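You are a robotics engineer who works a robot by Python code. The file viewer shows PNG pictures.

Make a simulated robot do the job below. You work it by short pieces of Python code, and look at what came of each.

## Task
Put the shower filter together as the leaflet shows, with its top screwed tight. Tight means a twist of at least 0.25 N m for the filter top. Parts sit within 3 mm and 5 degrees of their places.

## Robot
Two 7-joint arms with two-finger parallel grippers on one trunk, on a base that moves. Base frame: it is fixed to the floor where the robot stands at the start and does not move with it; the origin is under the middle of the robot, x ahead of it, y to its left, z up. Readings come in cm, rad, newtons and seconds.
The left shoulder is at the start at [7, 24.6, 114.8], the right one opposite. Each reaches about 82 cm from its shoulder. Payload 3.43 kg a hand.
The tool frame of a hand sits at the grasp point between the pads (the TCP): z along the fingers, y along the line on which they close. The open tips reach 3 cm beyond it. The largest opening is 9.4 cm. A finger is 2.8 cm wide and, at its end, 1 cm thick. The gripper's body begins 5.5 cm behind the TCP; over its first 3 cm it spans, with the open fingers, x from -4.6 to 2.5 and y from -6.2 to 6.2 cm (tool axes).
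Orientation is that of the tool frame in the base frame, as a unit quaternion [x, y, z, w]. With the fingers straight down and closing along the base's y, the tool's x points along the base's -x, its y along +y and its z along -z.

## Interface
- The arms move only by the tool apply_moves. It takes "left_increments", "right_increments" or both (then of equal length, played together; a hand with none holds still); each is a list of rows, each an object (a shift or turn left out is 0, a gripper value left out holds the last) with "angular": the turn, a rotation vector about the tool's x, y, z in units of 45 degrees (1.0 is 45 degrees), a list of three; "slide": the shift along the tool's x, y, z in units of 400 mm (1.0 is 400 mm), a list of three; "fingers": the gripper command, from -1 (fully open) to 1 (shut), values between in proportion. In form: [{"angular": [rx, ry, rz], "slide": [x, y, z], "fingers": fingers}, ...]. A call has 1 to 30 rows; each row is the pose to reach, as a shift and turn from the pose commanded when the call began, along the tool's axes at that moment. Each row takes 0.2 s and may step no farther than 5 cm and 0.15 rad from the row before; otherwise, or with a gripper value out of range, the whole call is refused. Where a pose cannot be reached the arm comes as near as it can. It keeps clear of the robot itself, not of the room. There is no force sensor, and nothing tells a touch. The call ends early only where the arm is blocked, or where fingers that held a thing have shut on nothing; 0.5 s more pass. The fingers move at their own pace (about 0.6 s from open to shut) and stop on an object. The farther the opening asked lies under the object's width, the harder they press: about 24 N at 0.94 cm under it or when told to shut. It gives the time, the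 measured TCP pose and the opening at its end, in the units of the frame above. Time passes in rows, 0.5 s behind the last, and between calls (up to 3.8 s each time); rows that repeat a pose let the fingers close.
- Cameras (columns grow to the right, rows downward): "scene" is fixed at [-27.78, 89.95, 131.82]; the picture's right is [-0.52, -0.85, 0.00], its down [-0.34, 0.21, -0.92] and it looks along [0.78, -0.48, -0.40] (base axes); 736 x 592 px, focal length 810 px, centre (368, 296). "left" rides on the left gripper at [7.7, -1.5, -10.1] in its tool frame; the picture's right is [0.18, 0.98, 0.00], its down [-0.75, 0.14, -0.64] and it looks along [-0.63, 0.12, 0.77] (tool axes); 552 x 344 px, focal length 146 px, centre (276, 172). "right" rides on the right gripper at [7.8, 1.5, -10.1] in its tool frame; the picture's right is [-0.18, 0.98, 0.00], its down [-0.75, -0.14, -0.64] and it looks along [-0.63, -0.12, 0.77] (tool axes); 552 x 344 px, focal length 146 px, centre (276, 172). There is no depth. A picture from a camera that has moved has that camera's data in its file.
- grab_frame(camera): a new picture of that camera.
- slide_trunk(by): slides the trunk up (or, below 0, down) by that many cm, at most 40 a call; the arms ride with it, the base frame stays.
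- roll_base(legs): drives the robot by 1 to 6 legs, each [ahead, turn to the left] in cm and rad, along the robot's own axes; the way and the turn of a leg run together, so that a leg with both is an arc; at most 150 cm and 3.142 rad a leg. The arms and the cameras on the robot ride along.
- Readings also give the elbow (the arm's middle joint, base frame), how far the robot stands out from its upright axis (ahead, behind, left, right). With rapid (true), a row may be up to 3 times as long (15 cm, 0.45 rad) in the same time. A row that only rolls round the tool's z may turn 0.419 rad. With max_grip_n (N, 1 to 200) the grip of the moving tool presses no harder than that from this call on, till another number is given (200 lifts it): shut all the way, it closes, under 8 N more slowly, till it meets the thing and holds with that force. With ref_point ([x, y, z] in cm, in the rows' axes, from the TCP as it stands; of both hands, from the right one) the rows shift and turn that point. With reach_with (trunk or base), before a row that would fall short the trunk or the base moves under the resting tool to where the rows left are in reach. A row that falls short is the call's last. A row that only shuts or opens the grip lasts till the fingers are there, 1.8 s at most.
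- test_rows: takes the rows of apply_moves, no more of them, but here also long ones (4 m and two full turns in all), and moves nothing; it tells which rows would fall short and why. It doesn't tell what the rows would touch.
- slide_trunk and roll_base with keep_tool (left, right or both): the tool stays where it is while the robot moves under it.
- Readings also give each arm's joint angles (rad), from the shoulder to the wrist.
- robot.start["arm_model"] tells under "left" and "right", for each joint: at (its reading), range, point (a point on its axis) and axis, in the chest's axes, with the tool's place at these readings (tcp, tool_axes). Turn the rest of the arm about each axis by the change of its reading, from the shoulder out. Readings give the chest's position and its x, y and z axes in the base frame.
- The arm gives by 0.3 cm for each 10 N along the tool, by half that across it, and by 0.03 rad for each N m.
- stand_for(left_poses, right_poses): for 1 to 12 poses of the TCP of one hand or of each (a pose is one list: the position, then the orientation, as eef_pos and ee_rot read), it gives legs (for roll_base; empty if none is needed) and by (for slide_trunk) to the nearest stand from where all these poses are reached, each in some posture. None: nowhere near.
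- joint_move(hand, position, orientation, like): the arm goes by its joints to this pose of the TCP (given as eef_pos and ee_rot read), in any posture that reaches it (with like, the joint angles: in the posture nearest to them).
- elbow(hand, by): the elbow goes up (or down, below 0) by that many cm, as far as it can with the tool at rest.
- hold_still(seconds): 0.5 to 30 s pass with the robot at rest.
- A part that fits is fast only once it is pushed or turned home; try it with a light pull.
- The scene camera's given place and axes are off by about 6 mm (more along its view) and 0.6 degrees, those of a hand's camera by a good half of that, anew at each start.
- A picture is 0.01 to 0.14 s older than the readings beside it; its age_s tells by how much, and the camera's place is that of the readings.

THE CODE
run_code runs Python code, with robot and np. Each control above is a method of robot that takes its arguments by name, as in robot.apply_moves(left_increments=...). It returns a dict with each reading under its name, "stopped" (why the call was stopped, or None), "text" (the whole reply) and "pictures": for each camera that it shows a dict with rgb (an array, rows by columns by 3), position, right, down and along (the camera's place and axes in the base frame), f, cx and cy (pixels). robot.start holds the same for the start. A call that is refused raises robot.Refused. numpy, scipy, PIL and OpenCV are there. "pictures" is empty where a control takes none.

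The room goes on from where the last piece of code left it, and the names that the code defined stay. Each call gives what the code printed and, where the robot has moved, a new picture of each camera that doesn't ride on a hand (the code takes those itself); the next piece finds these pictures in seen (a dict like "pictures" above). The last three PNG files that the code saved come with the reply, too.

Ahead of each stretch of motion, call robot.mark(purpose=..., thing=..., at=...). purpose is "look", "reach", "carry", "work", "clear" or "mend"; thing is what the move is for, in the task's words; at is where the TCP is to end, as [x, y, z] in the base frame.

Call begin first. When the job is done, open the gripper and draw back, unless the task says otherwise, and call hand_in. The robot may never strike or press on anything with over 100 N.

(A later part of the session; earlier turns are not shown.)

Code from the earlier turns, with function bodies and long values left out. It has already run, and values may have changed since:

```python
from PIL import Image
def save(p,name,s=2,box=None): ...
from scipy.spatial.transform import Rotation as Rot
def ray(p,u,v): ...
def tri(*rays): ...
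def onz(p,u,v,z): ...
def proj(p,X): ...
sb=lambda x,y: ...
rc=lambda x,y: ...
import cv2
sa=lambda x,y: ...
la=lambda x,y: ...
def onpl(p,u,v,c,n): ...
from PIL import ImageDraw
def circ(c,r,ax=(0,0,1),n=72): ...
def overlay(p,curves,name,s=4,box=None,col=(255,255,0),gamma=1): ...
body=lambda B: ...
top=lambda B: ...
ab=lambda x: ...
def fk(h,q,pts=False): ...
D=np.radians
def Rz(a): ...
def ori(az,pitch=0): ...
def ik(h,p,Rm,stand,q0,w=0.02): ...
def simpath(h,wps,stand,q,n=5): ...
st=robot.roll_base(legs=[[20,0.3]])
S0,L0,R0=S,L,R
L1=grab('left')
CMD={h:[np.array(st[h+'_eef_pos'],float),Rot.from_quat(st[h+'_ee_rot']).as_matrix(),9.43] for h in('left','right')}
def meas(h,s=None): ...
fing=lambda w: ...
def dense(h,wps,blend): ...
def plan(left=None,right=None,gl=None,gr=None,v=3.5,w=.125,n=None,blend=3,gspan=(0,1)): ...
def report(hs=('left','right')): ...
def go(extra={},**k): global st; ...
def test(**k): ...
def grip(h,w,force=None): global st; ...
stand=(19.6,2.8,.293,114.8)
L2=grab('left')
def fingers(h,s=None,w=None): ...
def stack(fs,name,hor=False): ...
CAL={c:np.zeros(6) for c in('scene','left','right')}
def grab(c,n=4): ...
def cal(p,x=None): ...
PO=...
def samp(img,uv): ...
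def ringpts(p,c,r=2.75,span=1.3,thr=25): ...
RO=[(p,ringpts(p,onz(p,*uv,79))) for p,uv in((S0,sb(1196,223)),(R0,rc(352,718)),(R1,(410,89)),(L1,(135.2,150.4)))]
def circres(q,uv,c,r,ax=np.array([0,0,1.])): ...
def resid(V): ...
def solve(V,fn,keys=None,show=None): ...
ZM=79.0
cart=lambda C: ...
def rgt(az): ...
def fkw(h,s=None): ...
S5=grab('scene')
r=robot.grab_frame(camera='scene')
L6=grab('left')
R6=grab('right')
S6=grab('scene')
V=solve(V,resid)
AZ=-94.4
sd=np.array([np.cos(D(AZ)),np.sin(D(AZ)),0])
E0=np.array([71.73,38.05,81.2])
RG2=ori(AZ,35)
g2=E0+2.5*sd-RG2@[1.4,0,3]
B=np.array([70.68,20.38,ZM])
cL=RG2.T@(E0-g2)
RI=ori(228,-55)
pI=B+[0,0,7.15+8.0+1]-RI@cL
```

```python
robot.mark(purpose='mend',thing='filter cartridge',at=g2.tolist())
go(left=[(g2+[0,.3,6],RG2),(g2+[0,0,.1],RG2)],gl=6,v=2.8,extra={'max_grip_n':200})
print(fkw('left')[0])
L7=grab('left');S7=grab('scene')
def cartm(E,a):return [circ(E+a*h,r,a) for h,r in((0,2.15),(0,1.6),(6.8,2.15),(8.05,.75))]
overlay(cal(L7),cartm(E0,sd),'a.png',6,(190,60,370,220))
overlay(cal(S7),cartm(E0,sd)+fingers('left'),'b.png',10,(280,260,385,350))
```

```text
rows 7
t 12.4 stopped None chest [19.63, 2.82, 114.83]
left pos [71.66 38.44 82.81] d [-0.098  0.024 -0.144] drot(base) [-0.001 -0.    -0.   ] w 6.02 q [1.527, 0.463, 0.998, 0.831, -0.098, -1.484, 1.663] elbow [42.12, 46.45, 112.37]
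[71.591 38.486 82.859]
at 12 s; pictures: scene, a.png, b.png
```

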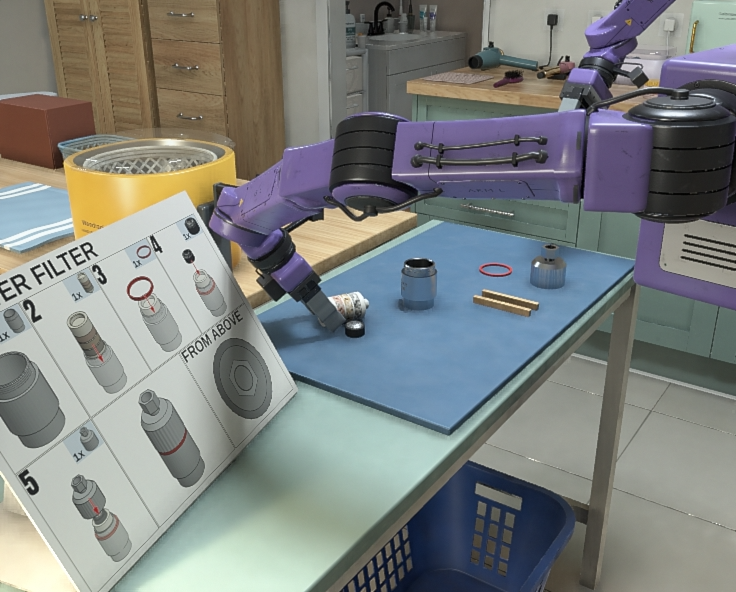

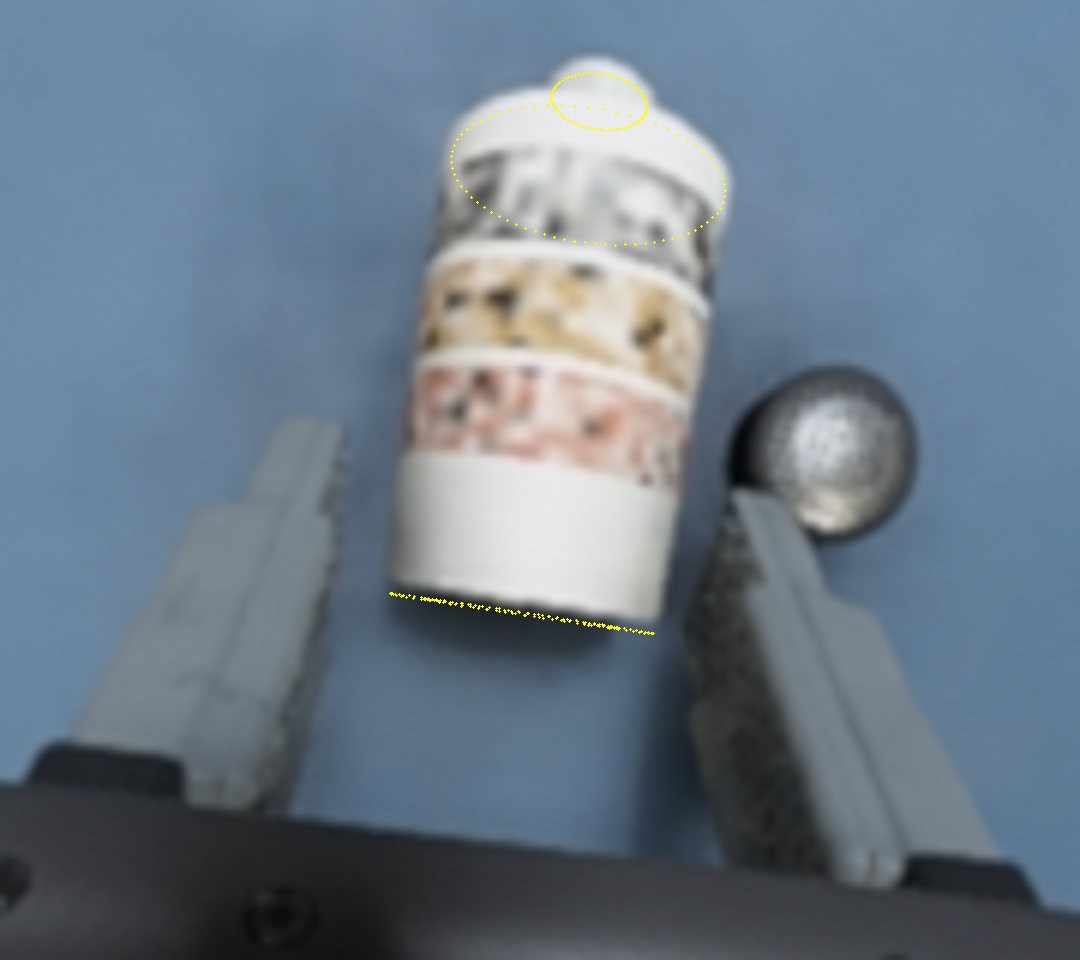

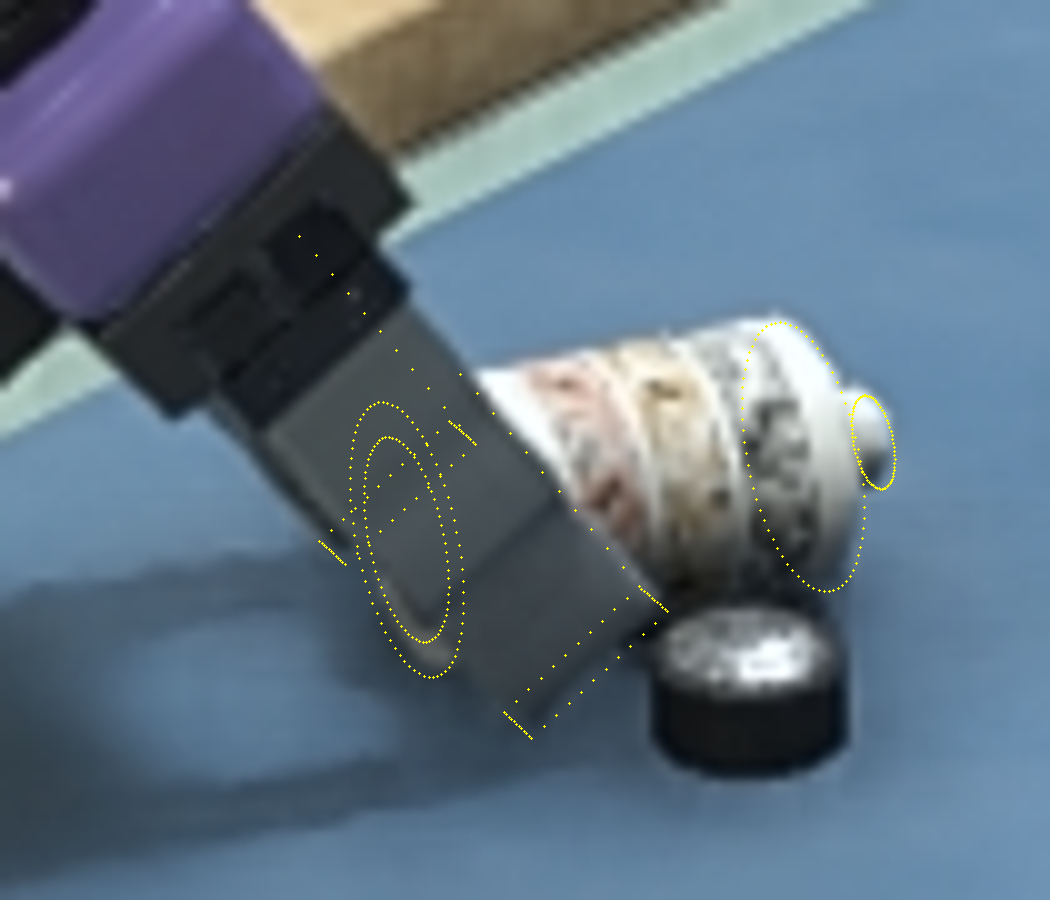

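```python
grip('left',0)
L8=grab('left')
robot.mark(purpose='carry',thing='filter cartridge',at=[69.3,19.7,89.5])
go(left=[(CMD['left'][0]+[0,-.3,4],None)],v=1.8)
L9=grab('left')
save(L8,'a1.png',5,(190,60,370,220));save(L9,'a2.png',5,(190,60,370,220));stack(['a1.png','a2.png'],'a.png',True)
```

```text
t 13.3 stopped None chest [19.61, 2.83, 114.83]
left pos [71.65 38.49 82.8 ] d [-0.108  0.074 -0.154] drot(base) [-0.001 -0.001 -0.003] w 4.18 q [1.525, 0.461, 0.998, 0.827, -0.096, -1.485, 1.662] elbow [41.88, 46.45, 112.2]
rows 3
t 14.4 stopped None chest [19.63, 2.85, 114.83]
left pos [71.74 38.26 86.91] d [-0.018  0.144 -0.044] drot(base) [-0.001 -0.    -0.   ] w 4.18 q [1.63, 0.504, 0.977, 0.934, -0.086, -1.497, 1.728] elbow [41.19, 47.41, 114.85]
at 14 s; pictures: scene, a.png
```

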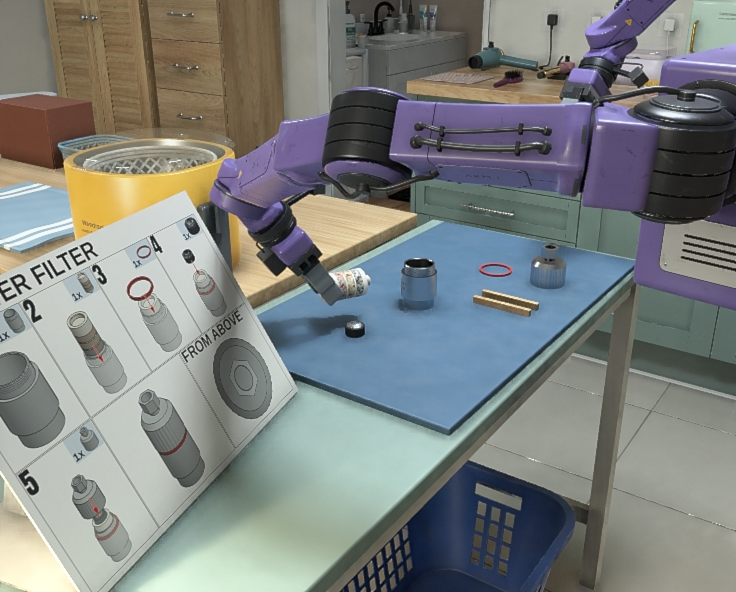

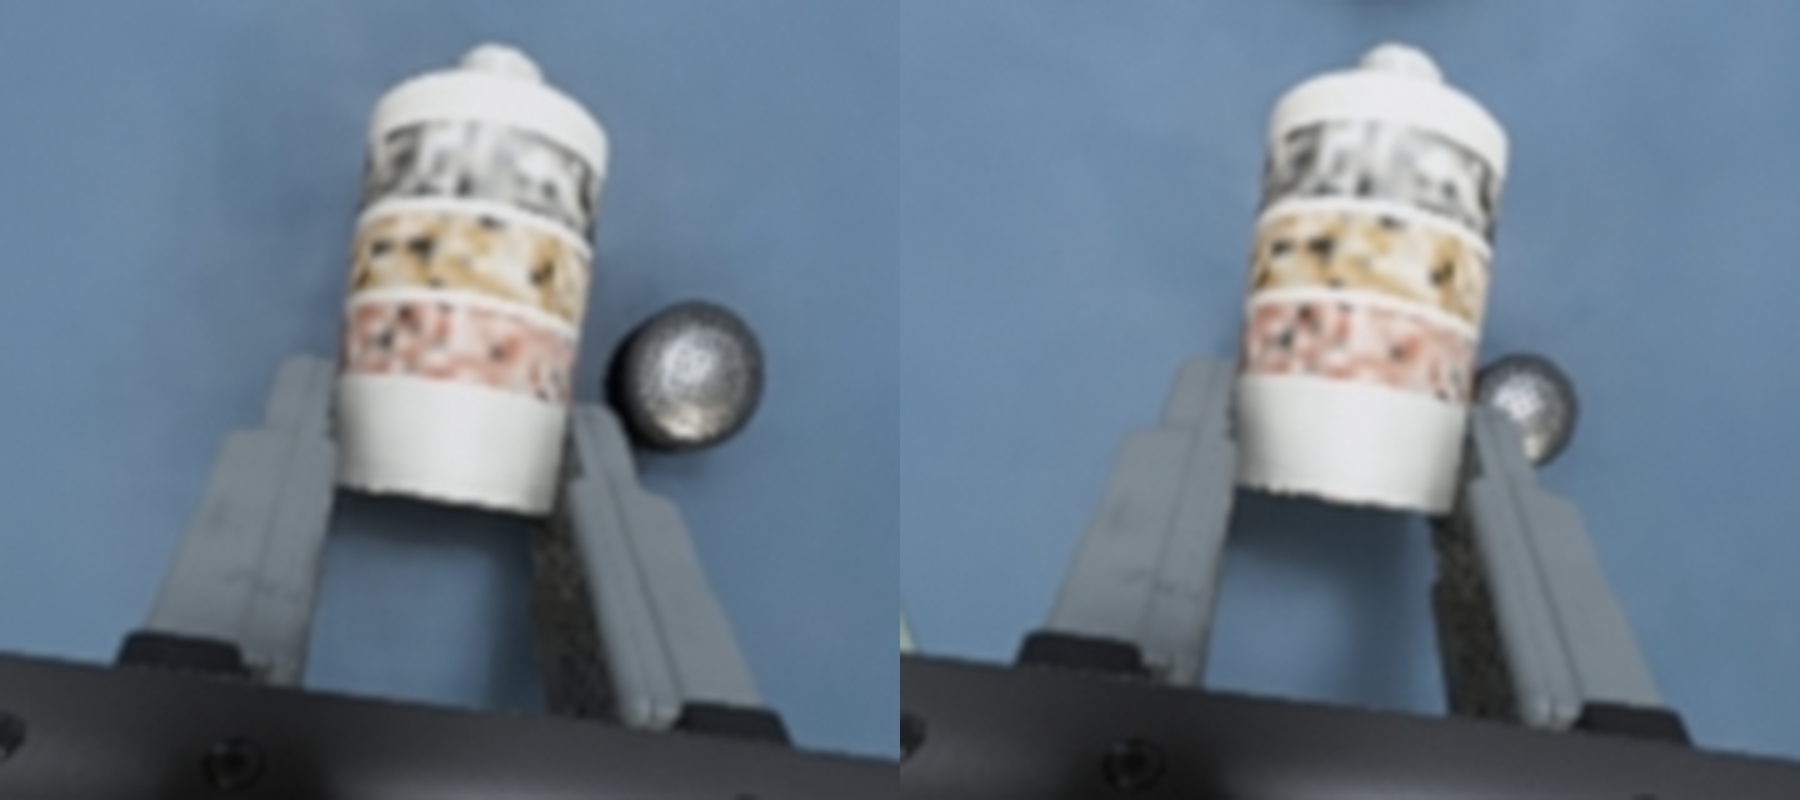

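```python
cL=RG2.T@(E0+0.15*sd-np.array([71.68,38.46,82.82]));cL[1]=0;aL=RG2.T@sd;print(cL,aL)
RI=ori(210,-55);pI=B+[0,0,7.2+8.1+.7]-RI@cL
mid=Rot.from_matrix([RG2,RI]).mean().as_matrix()
wp=[((70.5,30,95),mid),(pI,RI)]
Pd,Q=dense('left',wp,4)
for i in range(0,401,50):
    Rm=Rot.from_quat(Q[i]).as_matrix();print(Pd[i]+Rm@(cL+8.1*aL))
go(left=wp,blend=4,w=.11)
print(fkw('left')[0])
L10=grab('left');S10=grab('scene');R10=grab('right')
def held(h='left',s=None):
    p,Rm=meas(h,s);return p+Rm@cL,Rm@aL
body=lambda B:[circ(B+[0,0,h],r) for h,r in((0,2.45),(1.8,2.87),(5.75,2.87),(7.15,2.48),(7.15,2.22))]
overlay(cal(L10),cartm(*held())+body(B),'a.png',6,(190,0,370,200))
overlay(cal(S10),cartm(*held())+body(B)+fingers('left'),'b.png',8,(360,170,490,320))
overlay(cal(R10),cartm(*held())+body(B),'c.png',10,(300,60,460,140))
```

```text
[-0.475  0.     1.645] [0.819 0.    0.574]
[71.094 29.487 85.334]
[70.243 27.959 85.801]
[69.619 26.731 86.334]
[69.235 25.764 87.006]
[69.098 24.914 87.591]
[69.203 23.812 87.156]
[69.524 22.693 86.732]
[70.03  21.574 86.643]
[70.68 20.38 86.9 ]
rows 20
t 18.9 stopped None chest [19.64, 2.82, 114.83]
left pos [69.29 19.61 95.41] d [ 0.013  0.04  -0.145] drot(base) [0.002 0.002 0.007] w 4.18 q [2.34, -0.197, 0.705, 1.909, -1.623, -1.208, 2.758] elbow [42.2, 27.42, 132.64]
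[69.179 19.456 95.445]
at 19 s; pictures: scene, a.png, b.png, c.png
```

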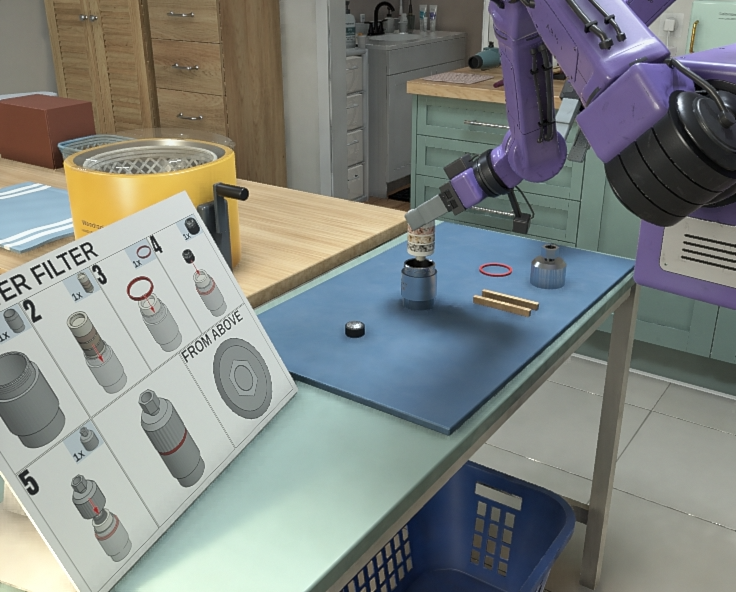

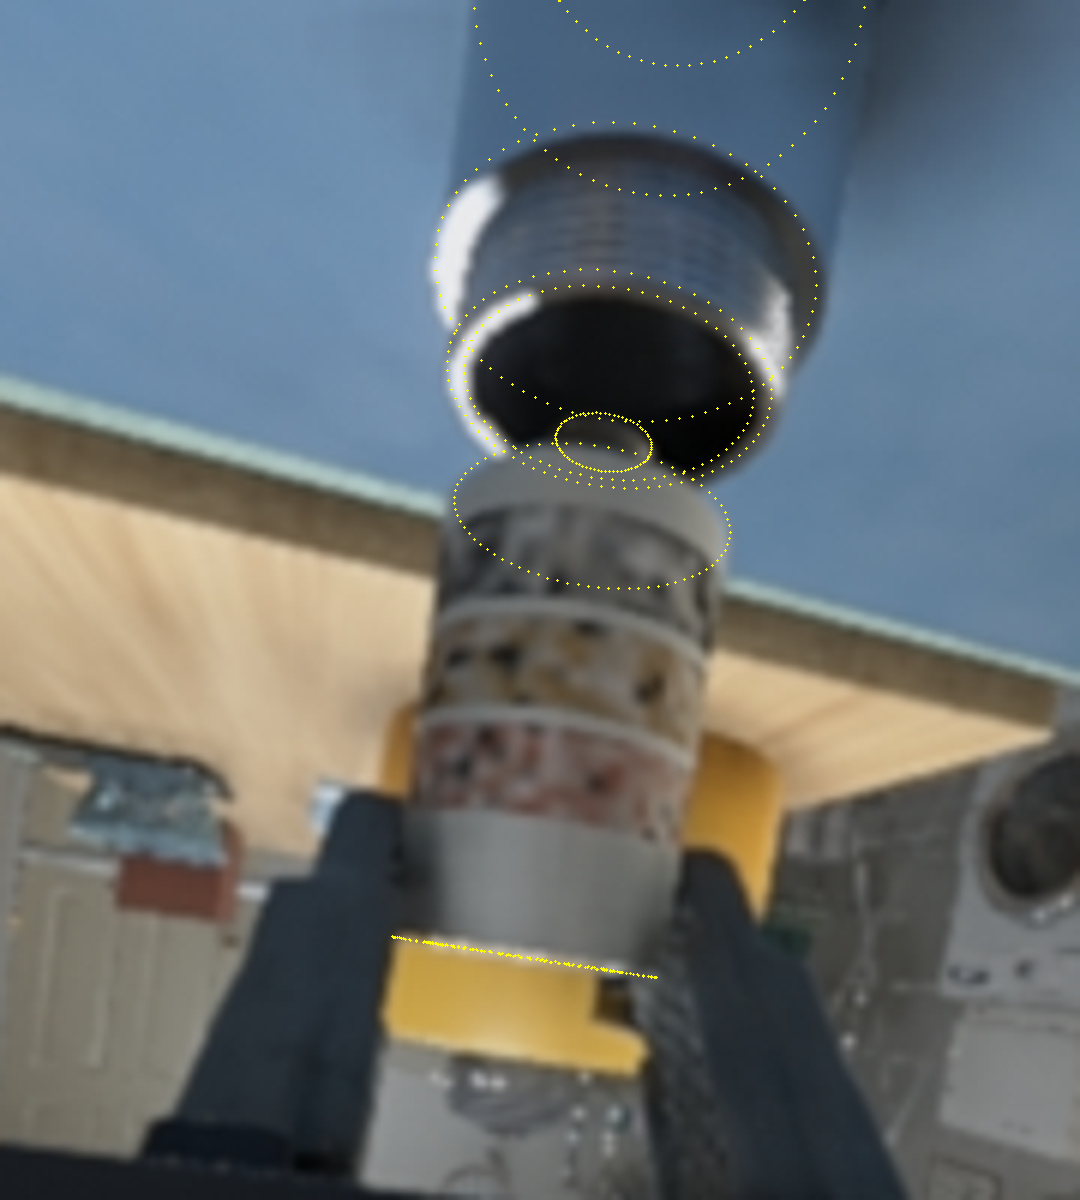

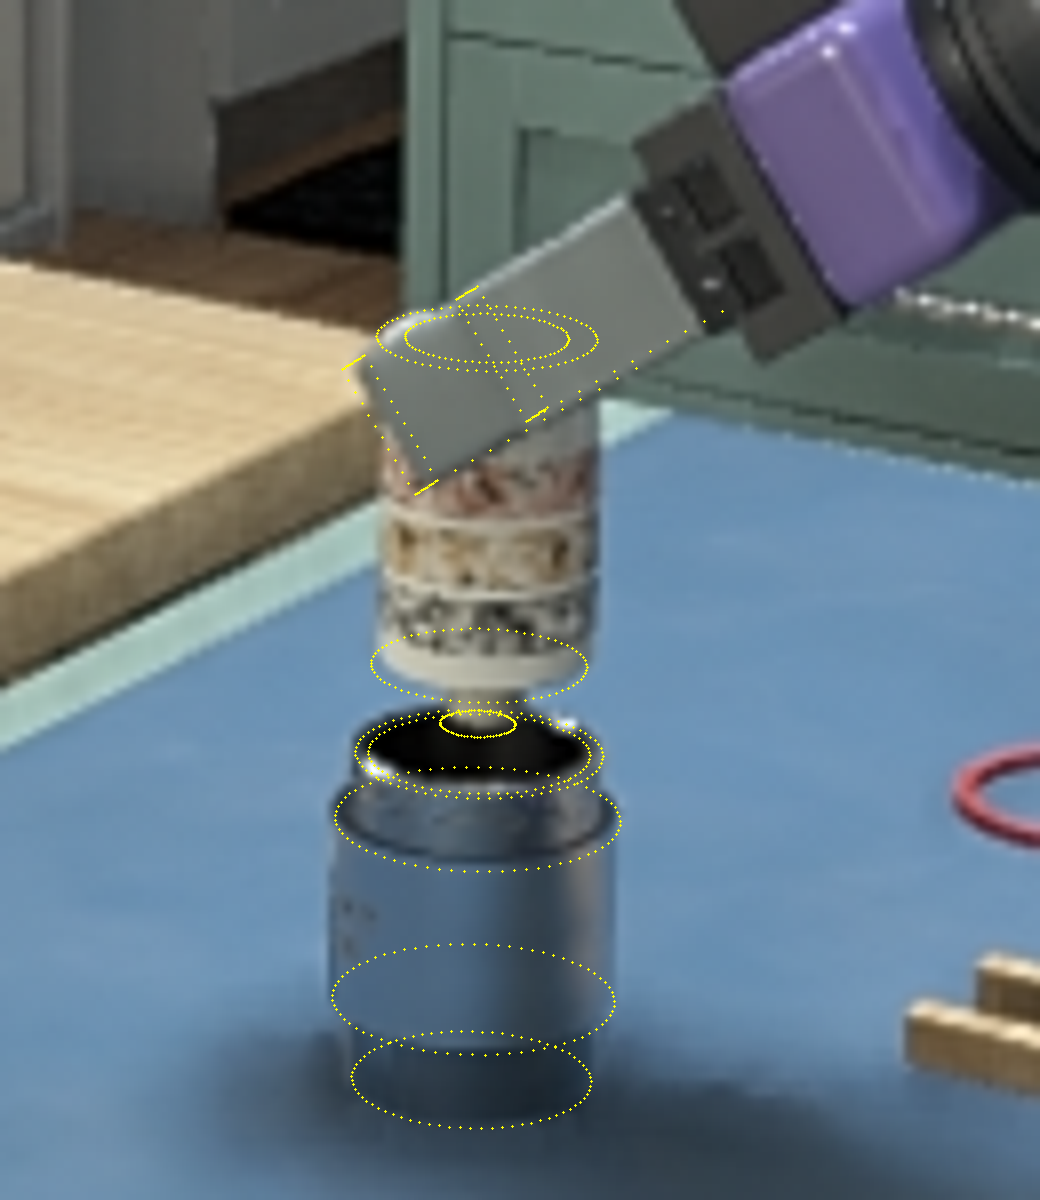

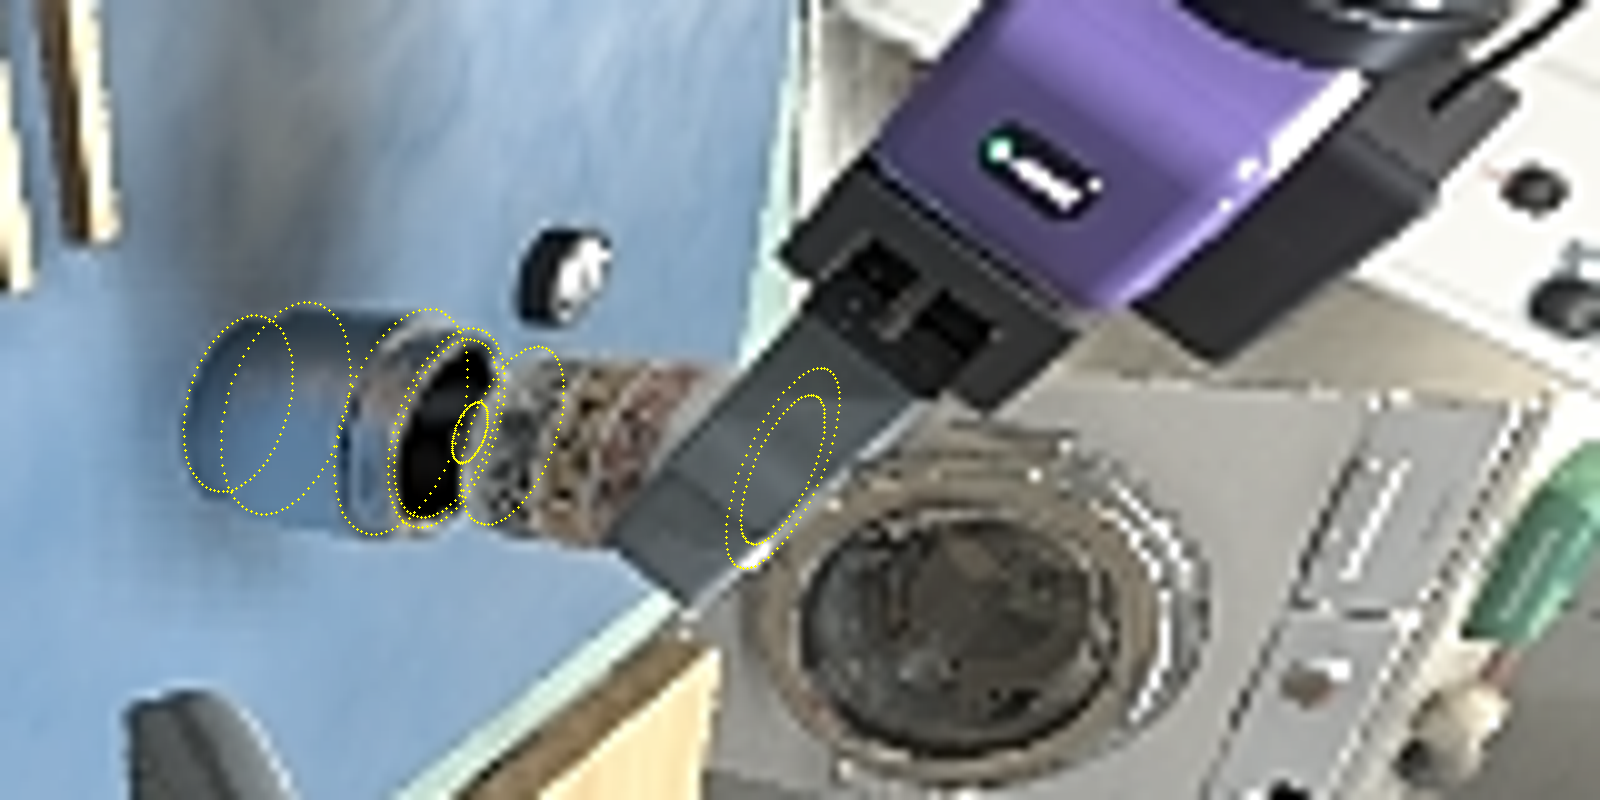

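```python
from scipy.ndimage import gaussian_filter1d
def side(p,c,z0,z1,name=None,hw=4,res=.015,gamma=.8):
    q=cal(p);d=np.array(c,float)-q['position'];d[2]=0;d/=np.linalg.norm(d);e=np.array([d[1],-d[0],0])
    us=np.arange(-hw,hw+1e-6,res);zs=np.arange(z1,z0,-res)
    X=np.array([c[0],c[1],0])+us[None,:,None]*e+zs[:,None,None]*np.array([0,0,1.])
    m=(proj(q,X)-.5).astype('float32');a=cv2.remap(p['rgb'].astype('float32'),m[...,0],m[...,1],cv2.INTER_CUBIC).clip(0,255)
    if name:
        im=Image.fromarray((255*(a/255)**gamma).astype('uint8'));dr=ImageDraw.Draw(im)
        for z in range(int(np.ceil(z0)),int(z1)+1):
            dr.text((2,(z1-z)/res-5),str(z),fill=(255,255,0))
            for u in np.arange(-3,3.1,.5):
                x,y=(u+hw)/res,(z1-z)/res;k=5 if u%1==0 else 2;dr.line([x,y-k,x,y+k],fill=(255,255,0))
        im.save(name)
    return dict(a=a,us=us,zs=zs,e=e)
def edges(sv,za,zb,r,tol=.35):
    a=sv['a'][(sv['zs']>za)&(sv['zs']<zb)];g=np.linalg.norm(gaussian_filter1d(a.mean(0),4,axis=0,order=1),axis=1);o=[]
    for s in(-1,1):
        m=np.abs(sv['us']-s*r)<tol;o.append(sv['us'][m][g[m].argmax()])
    return 'z %.1f: %.2f %.2f c=%.3f w=%.2f'%((za+zb)/2,o[0],o[1],sum(o)/2,o[1]-o[0])
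svs=[side(p,B,78,96,'t%d.png'%i) for i,p in enumerate((S10,L10,R10))]
stack(['t0.png','t1.png','t2.png'],'a.png',True)
for sv in svs:
    print(sv['e'])
    for za,zb,r in((92,93,2.2),(90.5,91.5,2.2),(89,90,2.2),(88.3,88.7,2.2),(86.1,86.3,2.2),(85.4,86,2.5),(84.6,84.9,2.9),(81.5,84,2.9)):print(edges(sv,za,zb,r))
```

```text
[-0.577 -0.817  0.   ]
z 92.5: -2.05 2.23 c=0.088 w=4.28
z 91.0: -1.85 2.27 c=0.208 w=4.13
z 89.5: -1.94 2.29 c=0.170 w=4.23
z 88.5: -2.08 2.18 c=0.050 w=4.26
z 86.2: -2.53 2.14 c=-0.197 w=4.67
z 85.7: -2.29 2.44 c=0.073 w=4.73
z 84.8: -2.93 2.77 c=-0.085 w=5.70
z 82.8: -2.98 2.84 c=-0.070 w=5.82
[ 0.597 -0.802  0.   ]
z 92.5: -2.26 2.20 c=-0.032 w=4.46
z 91.0: -2.29 2.23 c=-0.032 w=4.52
z 89.5: -2.23 2.23 c=-0.002 w=4.46
z 88.5: -2.02 1.91 c=-0.055 w=3.93
z 86.2: -2.35 2.12 c=-0.115 w=4.47
z 85.7: -2.36 2.35 c=-0.010 w=4.71
z 84.8: -2.62 2.93 c=0.155 w=5.55
z 82.8: -3.10 2.90 c=-0.100 w=6.00
[ 0.997 -0.072  0.   ]
z 92.5: -1.91 2.54 c=0.313 w=4.46
z 91.0: -1.88 2.30 c=0.208 w=4.19
z 89.5: -1.90 2.33 c=0.215 w=4.23
z 88.5: -2.54 2.24 c=-0.152 w=4.79
z 86.2: -2.05 2.26 c=0.103 w=4.31
z 85.7: -2.41 2.29 c=-0.062 w=4.70
z 84.8: -2.56 3.05 c=0.245 w=5.61
z 82.8: -2.69 3.08 c=0.193 w=5.78
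at 19 s; pictures: a.png
```

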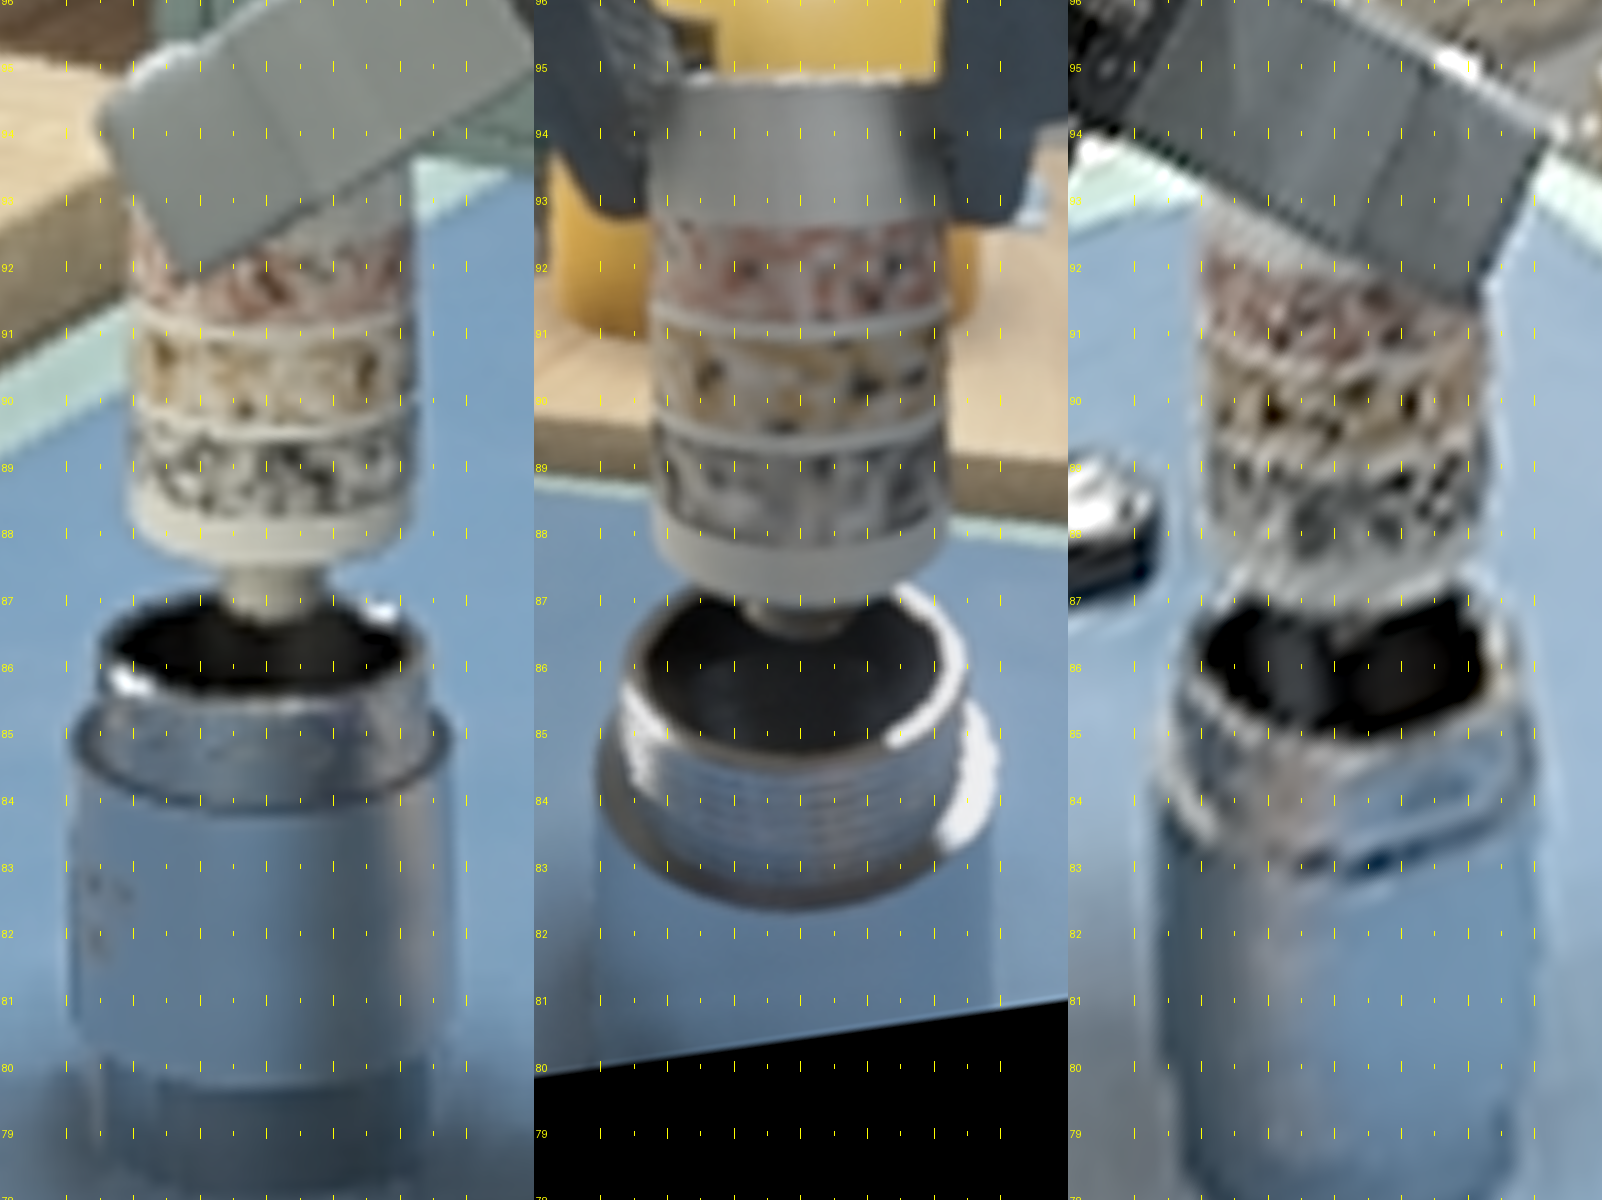

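```python
go(left=[(CMD['left'][0]+[.05,.14,-1.6],None)],n=3)
def tri3(z0=78,z1=96,cams=('scene','left','right'),c=None,name='a.png'):
    global PP
    PP={k:grab(k) for k in cams}
    svs=[side(PP[k],B if c is None else c,z0,z1,'t%d.png'%i) for i,k in enumerate(cams)]
    stack(['t%d.png'%i for i in range(len(cams))],name,True);return svs
svs=tri3()
for sv in svs:
    print(sv['e'])
    for za,zb,r in((90.4,91.4,2.2),(88.9,89.9,2.2),(87.4,88.4,2.2),(86.7,87.1,2.2),(81.5,84,2.9)):print(edges(sv,za,zb,r))
```

```text
rows 3
t 19.8 stopped None chest [19.64, 2.82, 114.92]
left pos [69.35 19.62 94.02] d [ 0.023 -0.09   0.065] drot(base) [-0.002  0.002  0.005] w 4.18 q [2.258, -0.166, 0.714, 1.895, -1.667, -1.274, 2.787] elbow [43.67, 28.84, 131.16]
[-0.577 -0.817  0.   ]
z 90.9: -2.17 2.11 c=-0.032 w=4.28
z 89.4: -1.85 2.14 c=0.140 w=3.99
z 87.9: -2.27 2.09 c=-0.092 w=4.37
z 86.9: -2.18 2.09 c=-0.047 w=4.28
z 82.8: -2.98 2.84 c=-0.070 w=5.82
[ 0.595 -0.804  0.   ]
z 90.9: -2.27 2.54 c=0.133 w=4.82
z 89.4: -2.26 2.14 c=-0.062 w=4.40
z 87.9: -2.27 2.17 c=-0.055 w=4.44
z 86.9: -2.03 2.12 c=0.043 w=4.16
z 82.8: -3.07 2.92 c=-0.077 w=5.99
[ 0.997 -0.072  0.   ]
z 90.9: -1.96 2.54 c=0.290 w=4.50
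z 89.4: -1.85 2.30 c=0.223 w=4.16
z 87.9: -2.54 2.32 c=-0.115 w=4.86
z 86.9: -2.18 2.20 c=0.005 w=4.38
z 82.8: -2.69 3.07 c=0.185 w=5.76
at 20 s; pictures: scene, a.png
```

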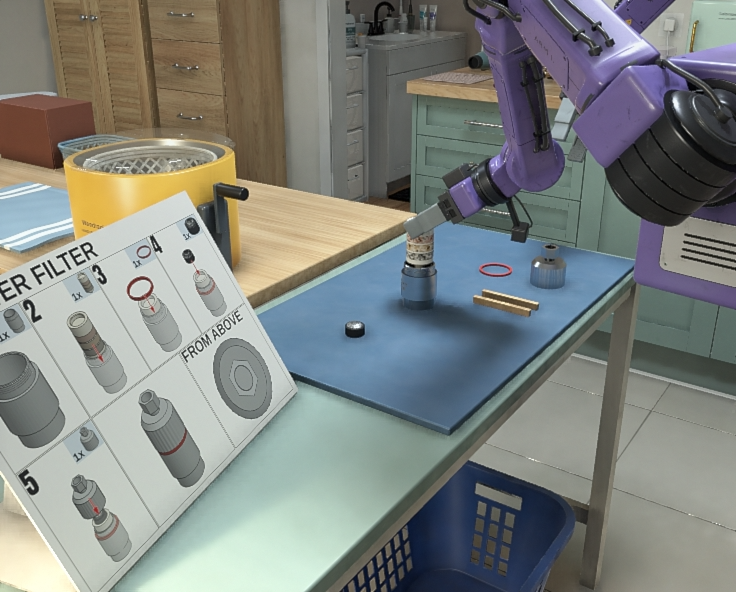

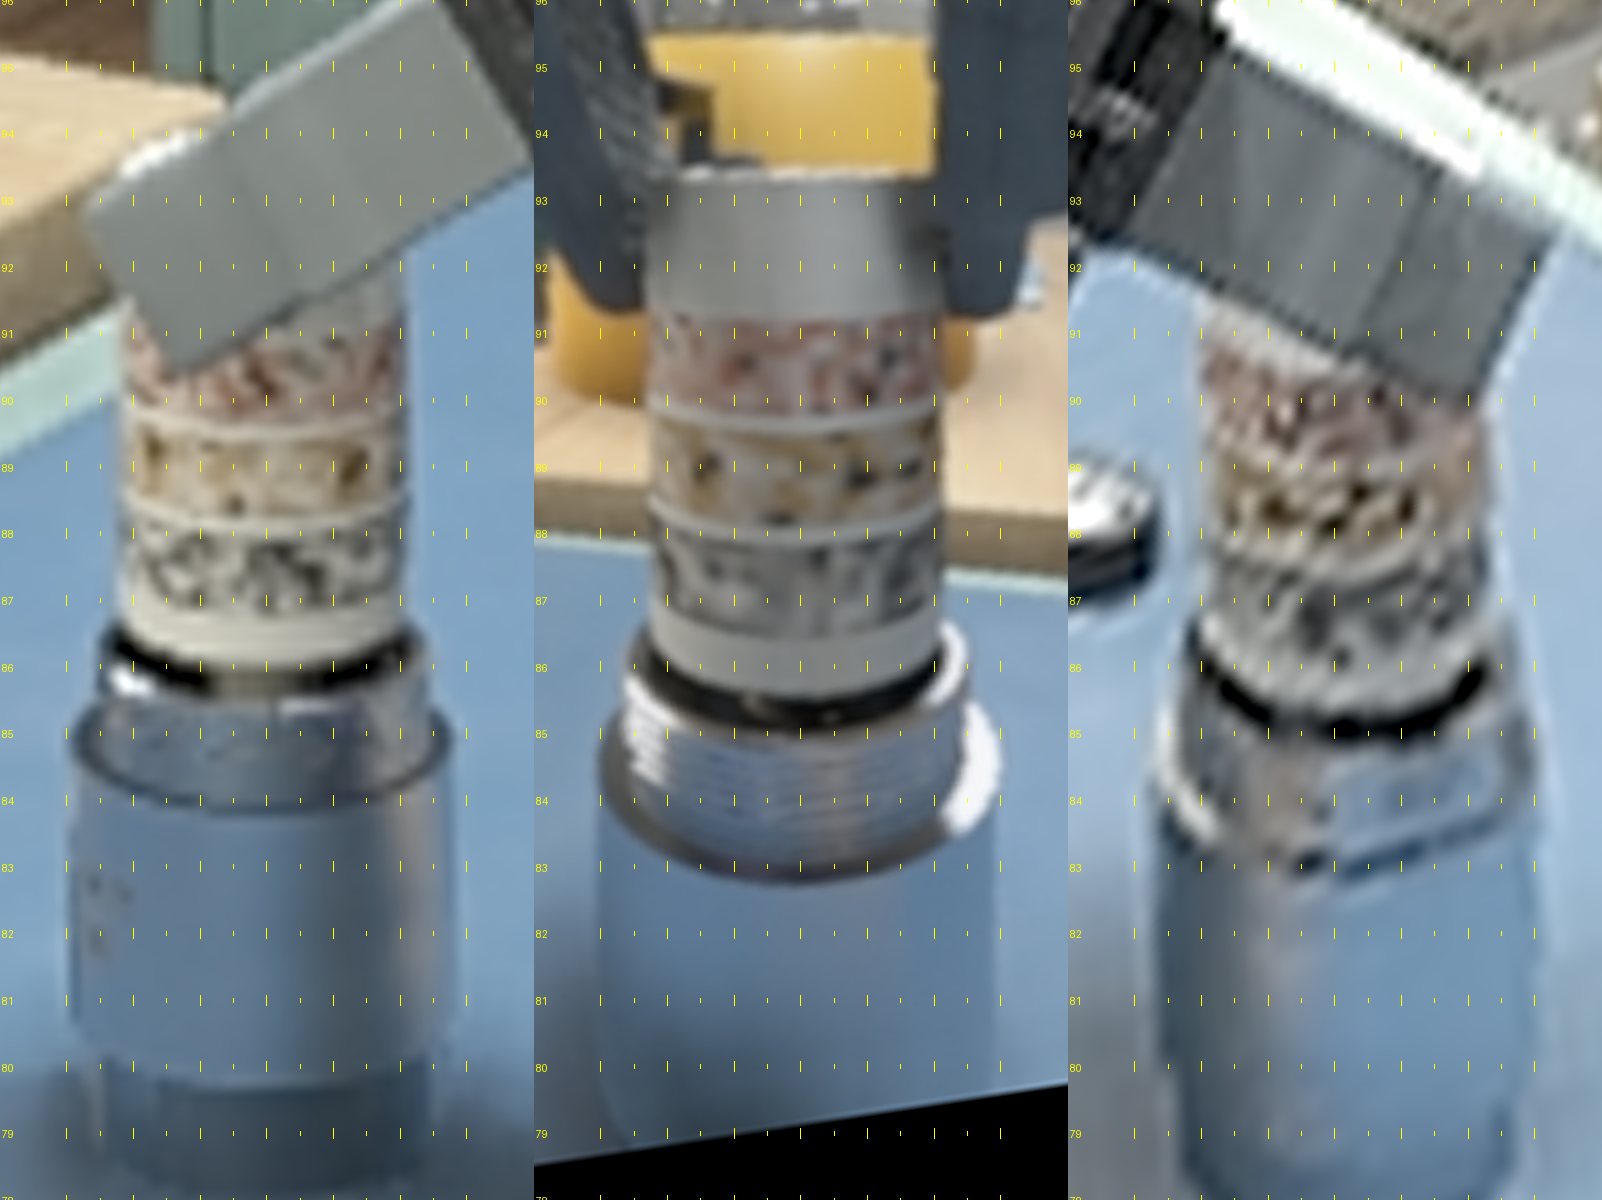

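```python
go(left=[(CMD['left'][0]+[0,0,-4.7],None)],n=8)
svs=tri3()
```

```text
rows 8
t 21.7 stopped None chest [19.64, 2.84, 114.86]
left pos [69.43 19.77 89.27] d [0.103 0.06  0.015] drot(base) [-0.001  0.004  0.003] w 4.18 q [2.082, -0.152, 0.7, 1.834, -1.763, -1.365, 2.852] elbow [45.73, 29.59, 126.55]
at 22 s; pictures: scene, a.png
```

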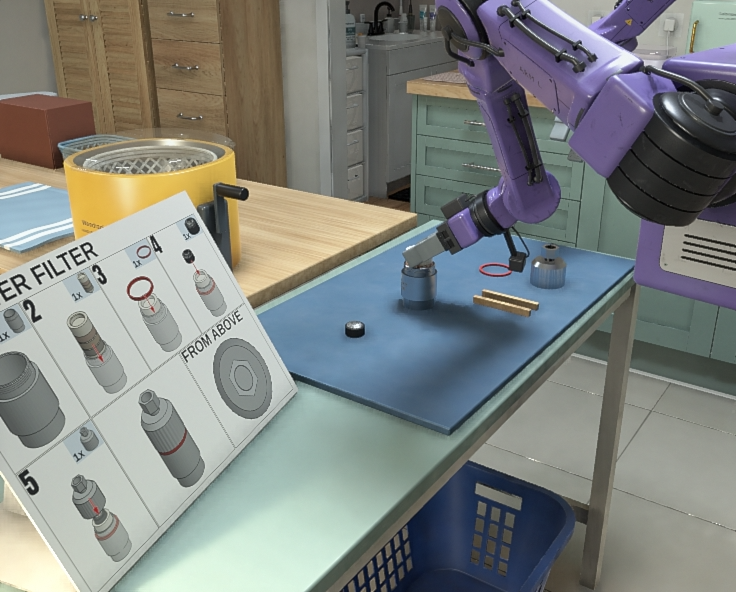

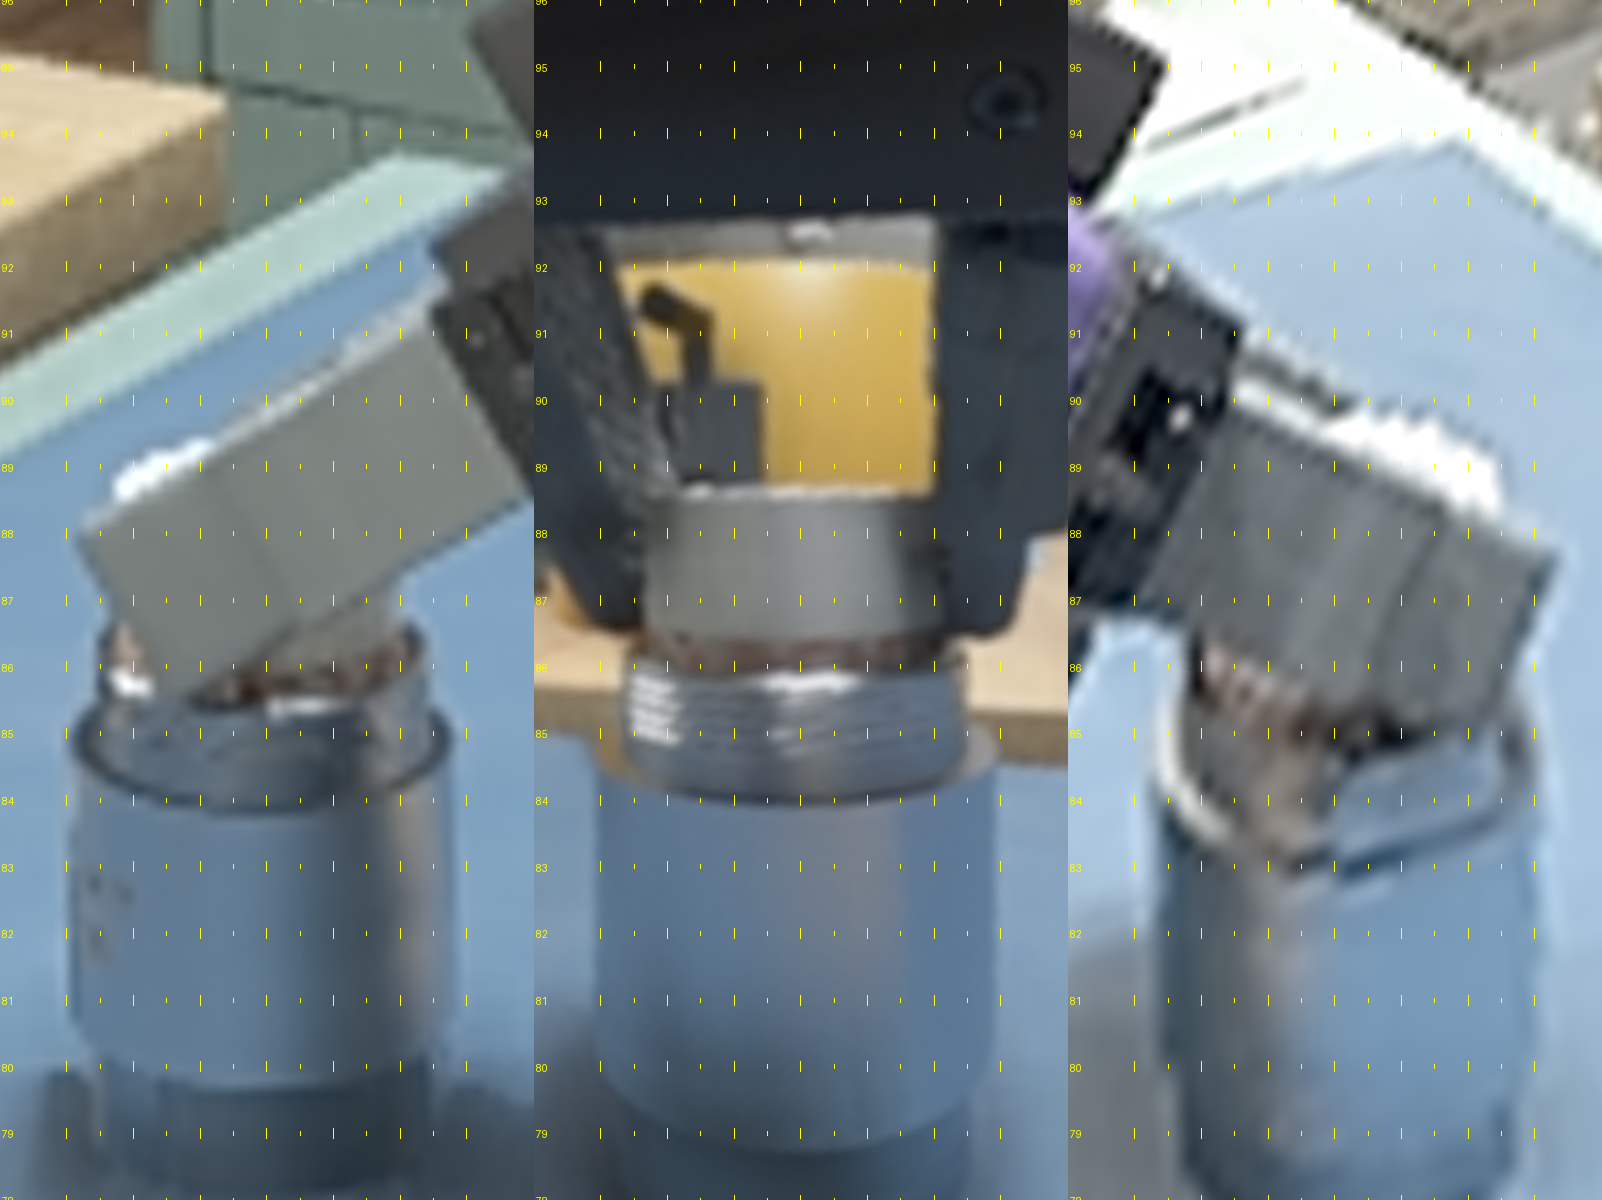

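```python
robot.mark(purpose='clear',thing='filter cartridge',at=CMD['left'][0].tolist())
grip('left',5.8)
svs=tri3()
L11=PP['left']
```

```text
t 22.2 stopped None chest [19.63, 2.83, 114.86]
left pos [69.46 19.78 89.26] d [0.133 0.07  0.005] drot(base) [-0.001  0.004  0.003] w 5.82 q [2.08, -0.152, 0.7, 1.833, -1.765, -1.363, 2.852] elbow [45.73, 29.59, 126.55]
at 22 s; pictures: scene, a.png
```

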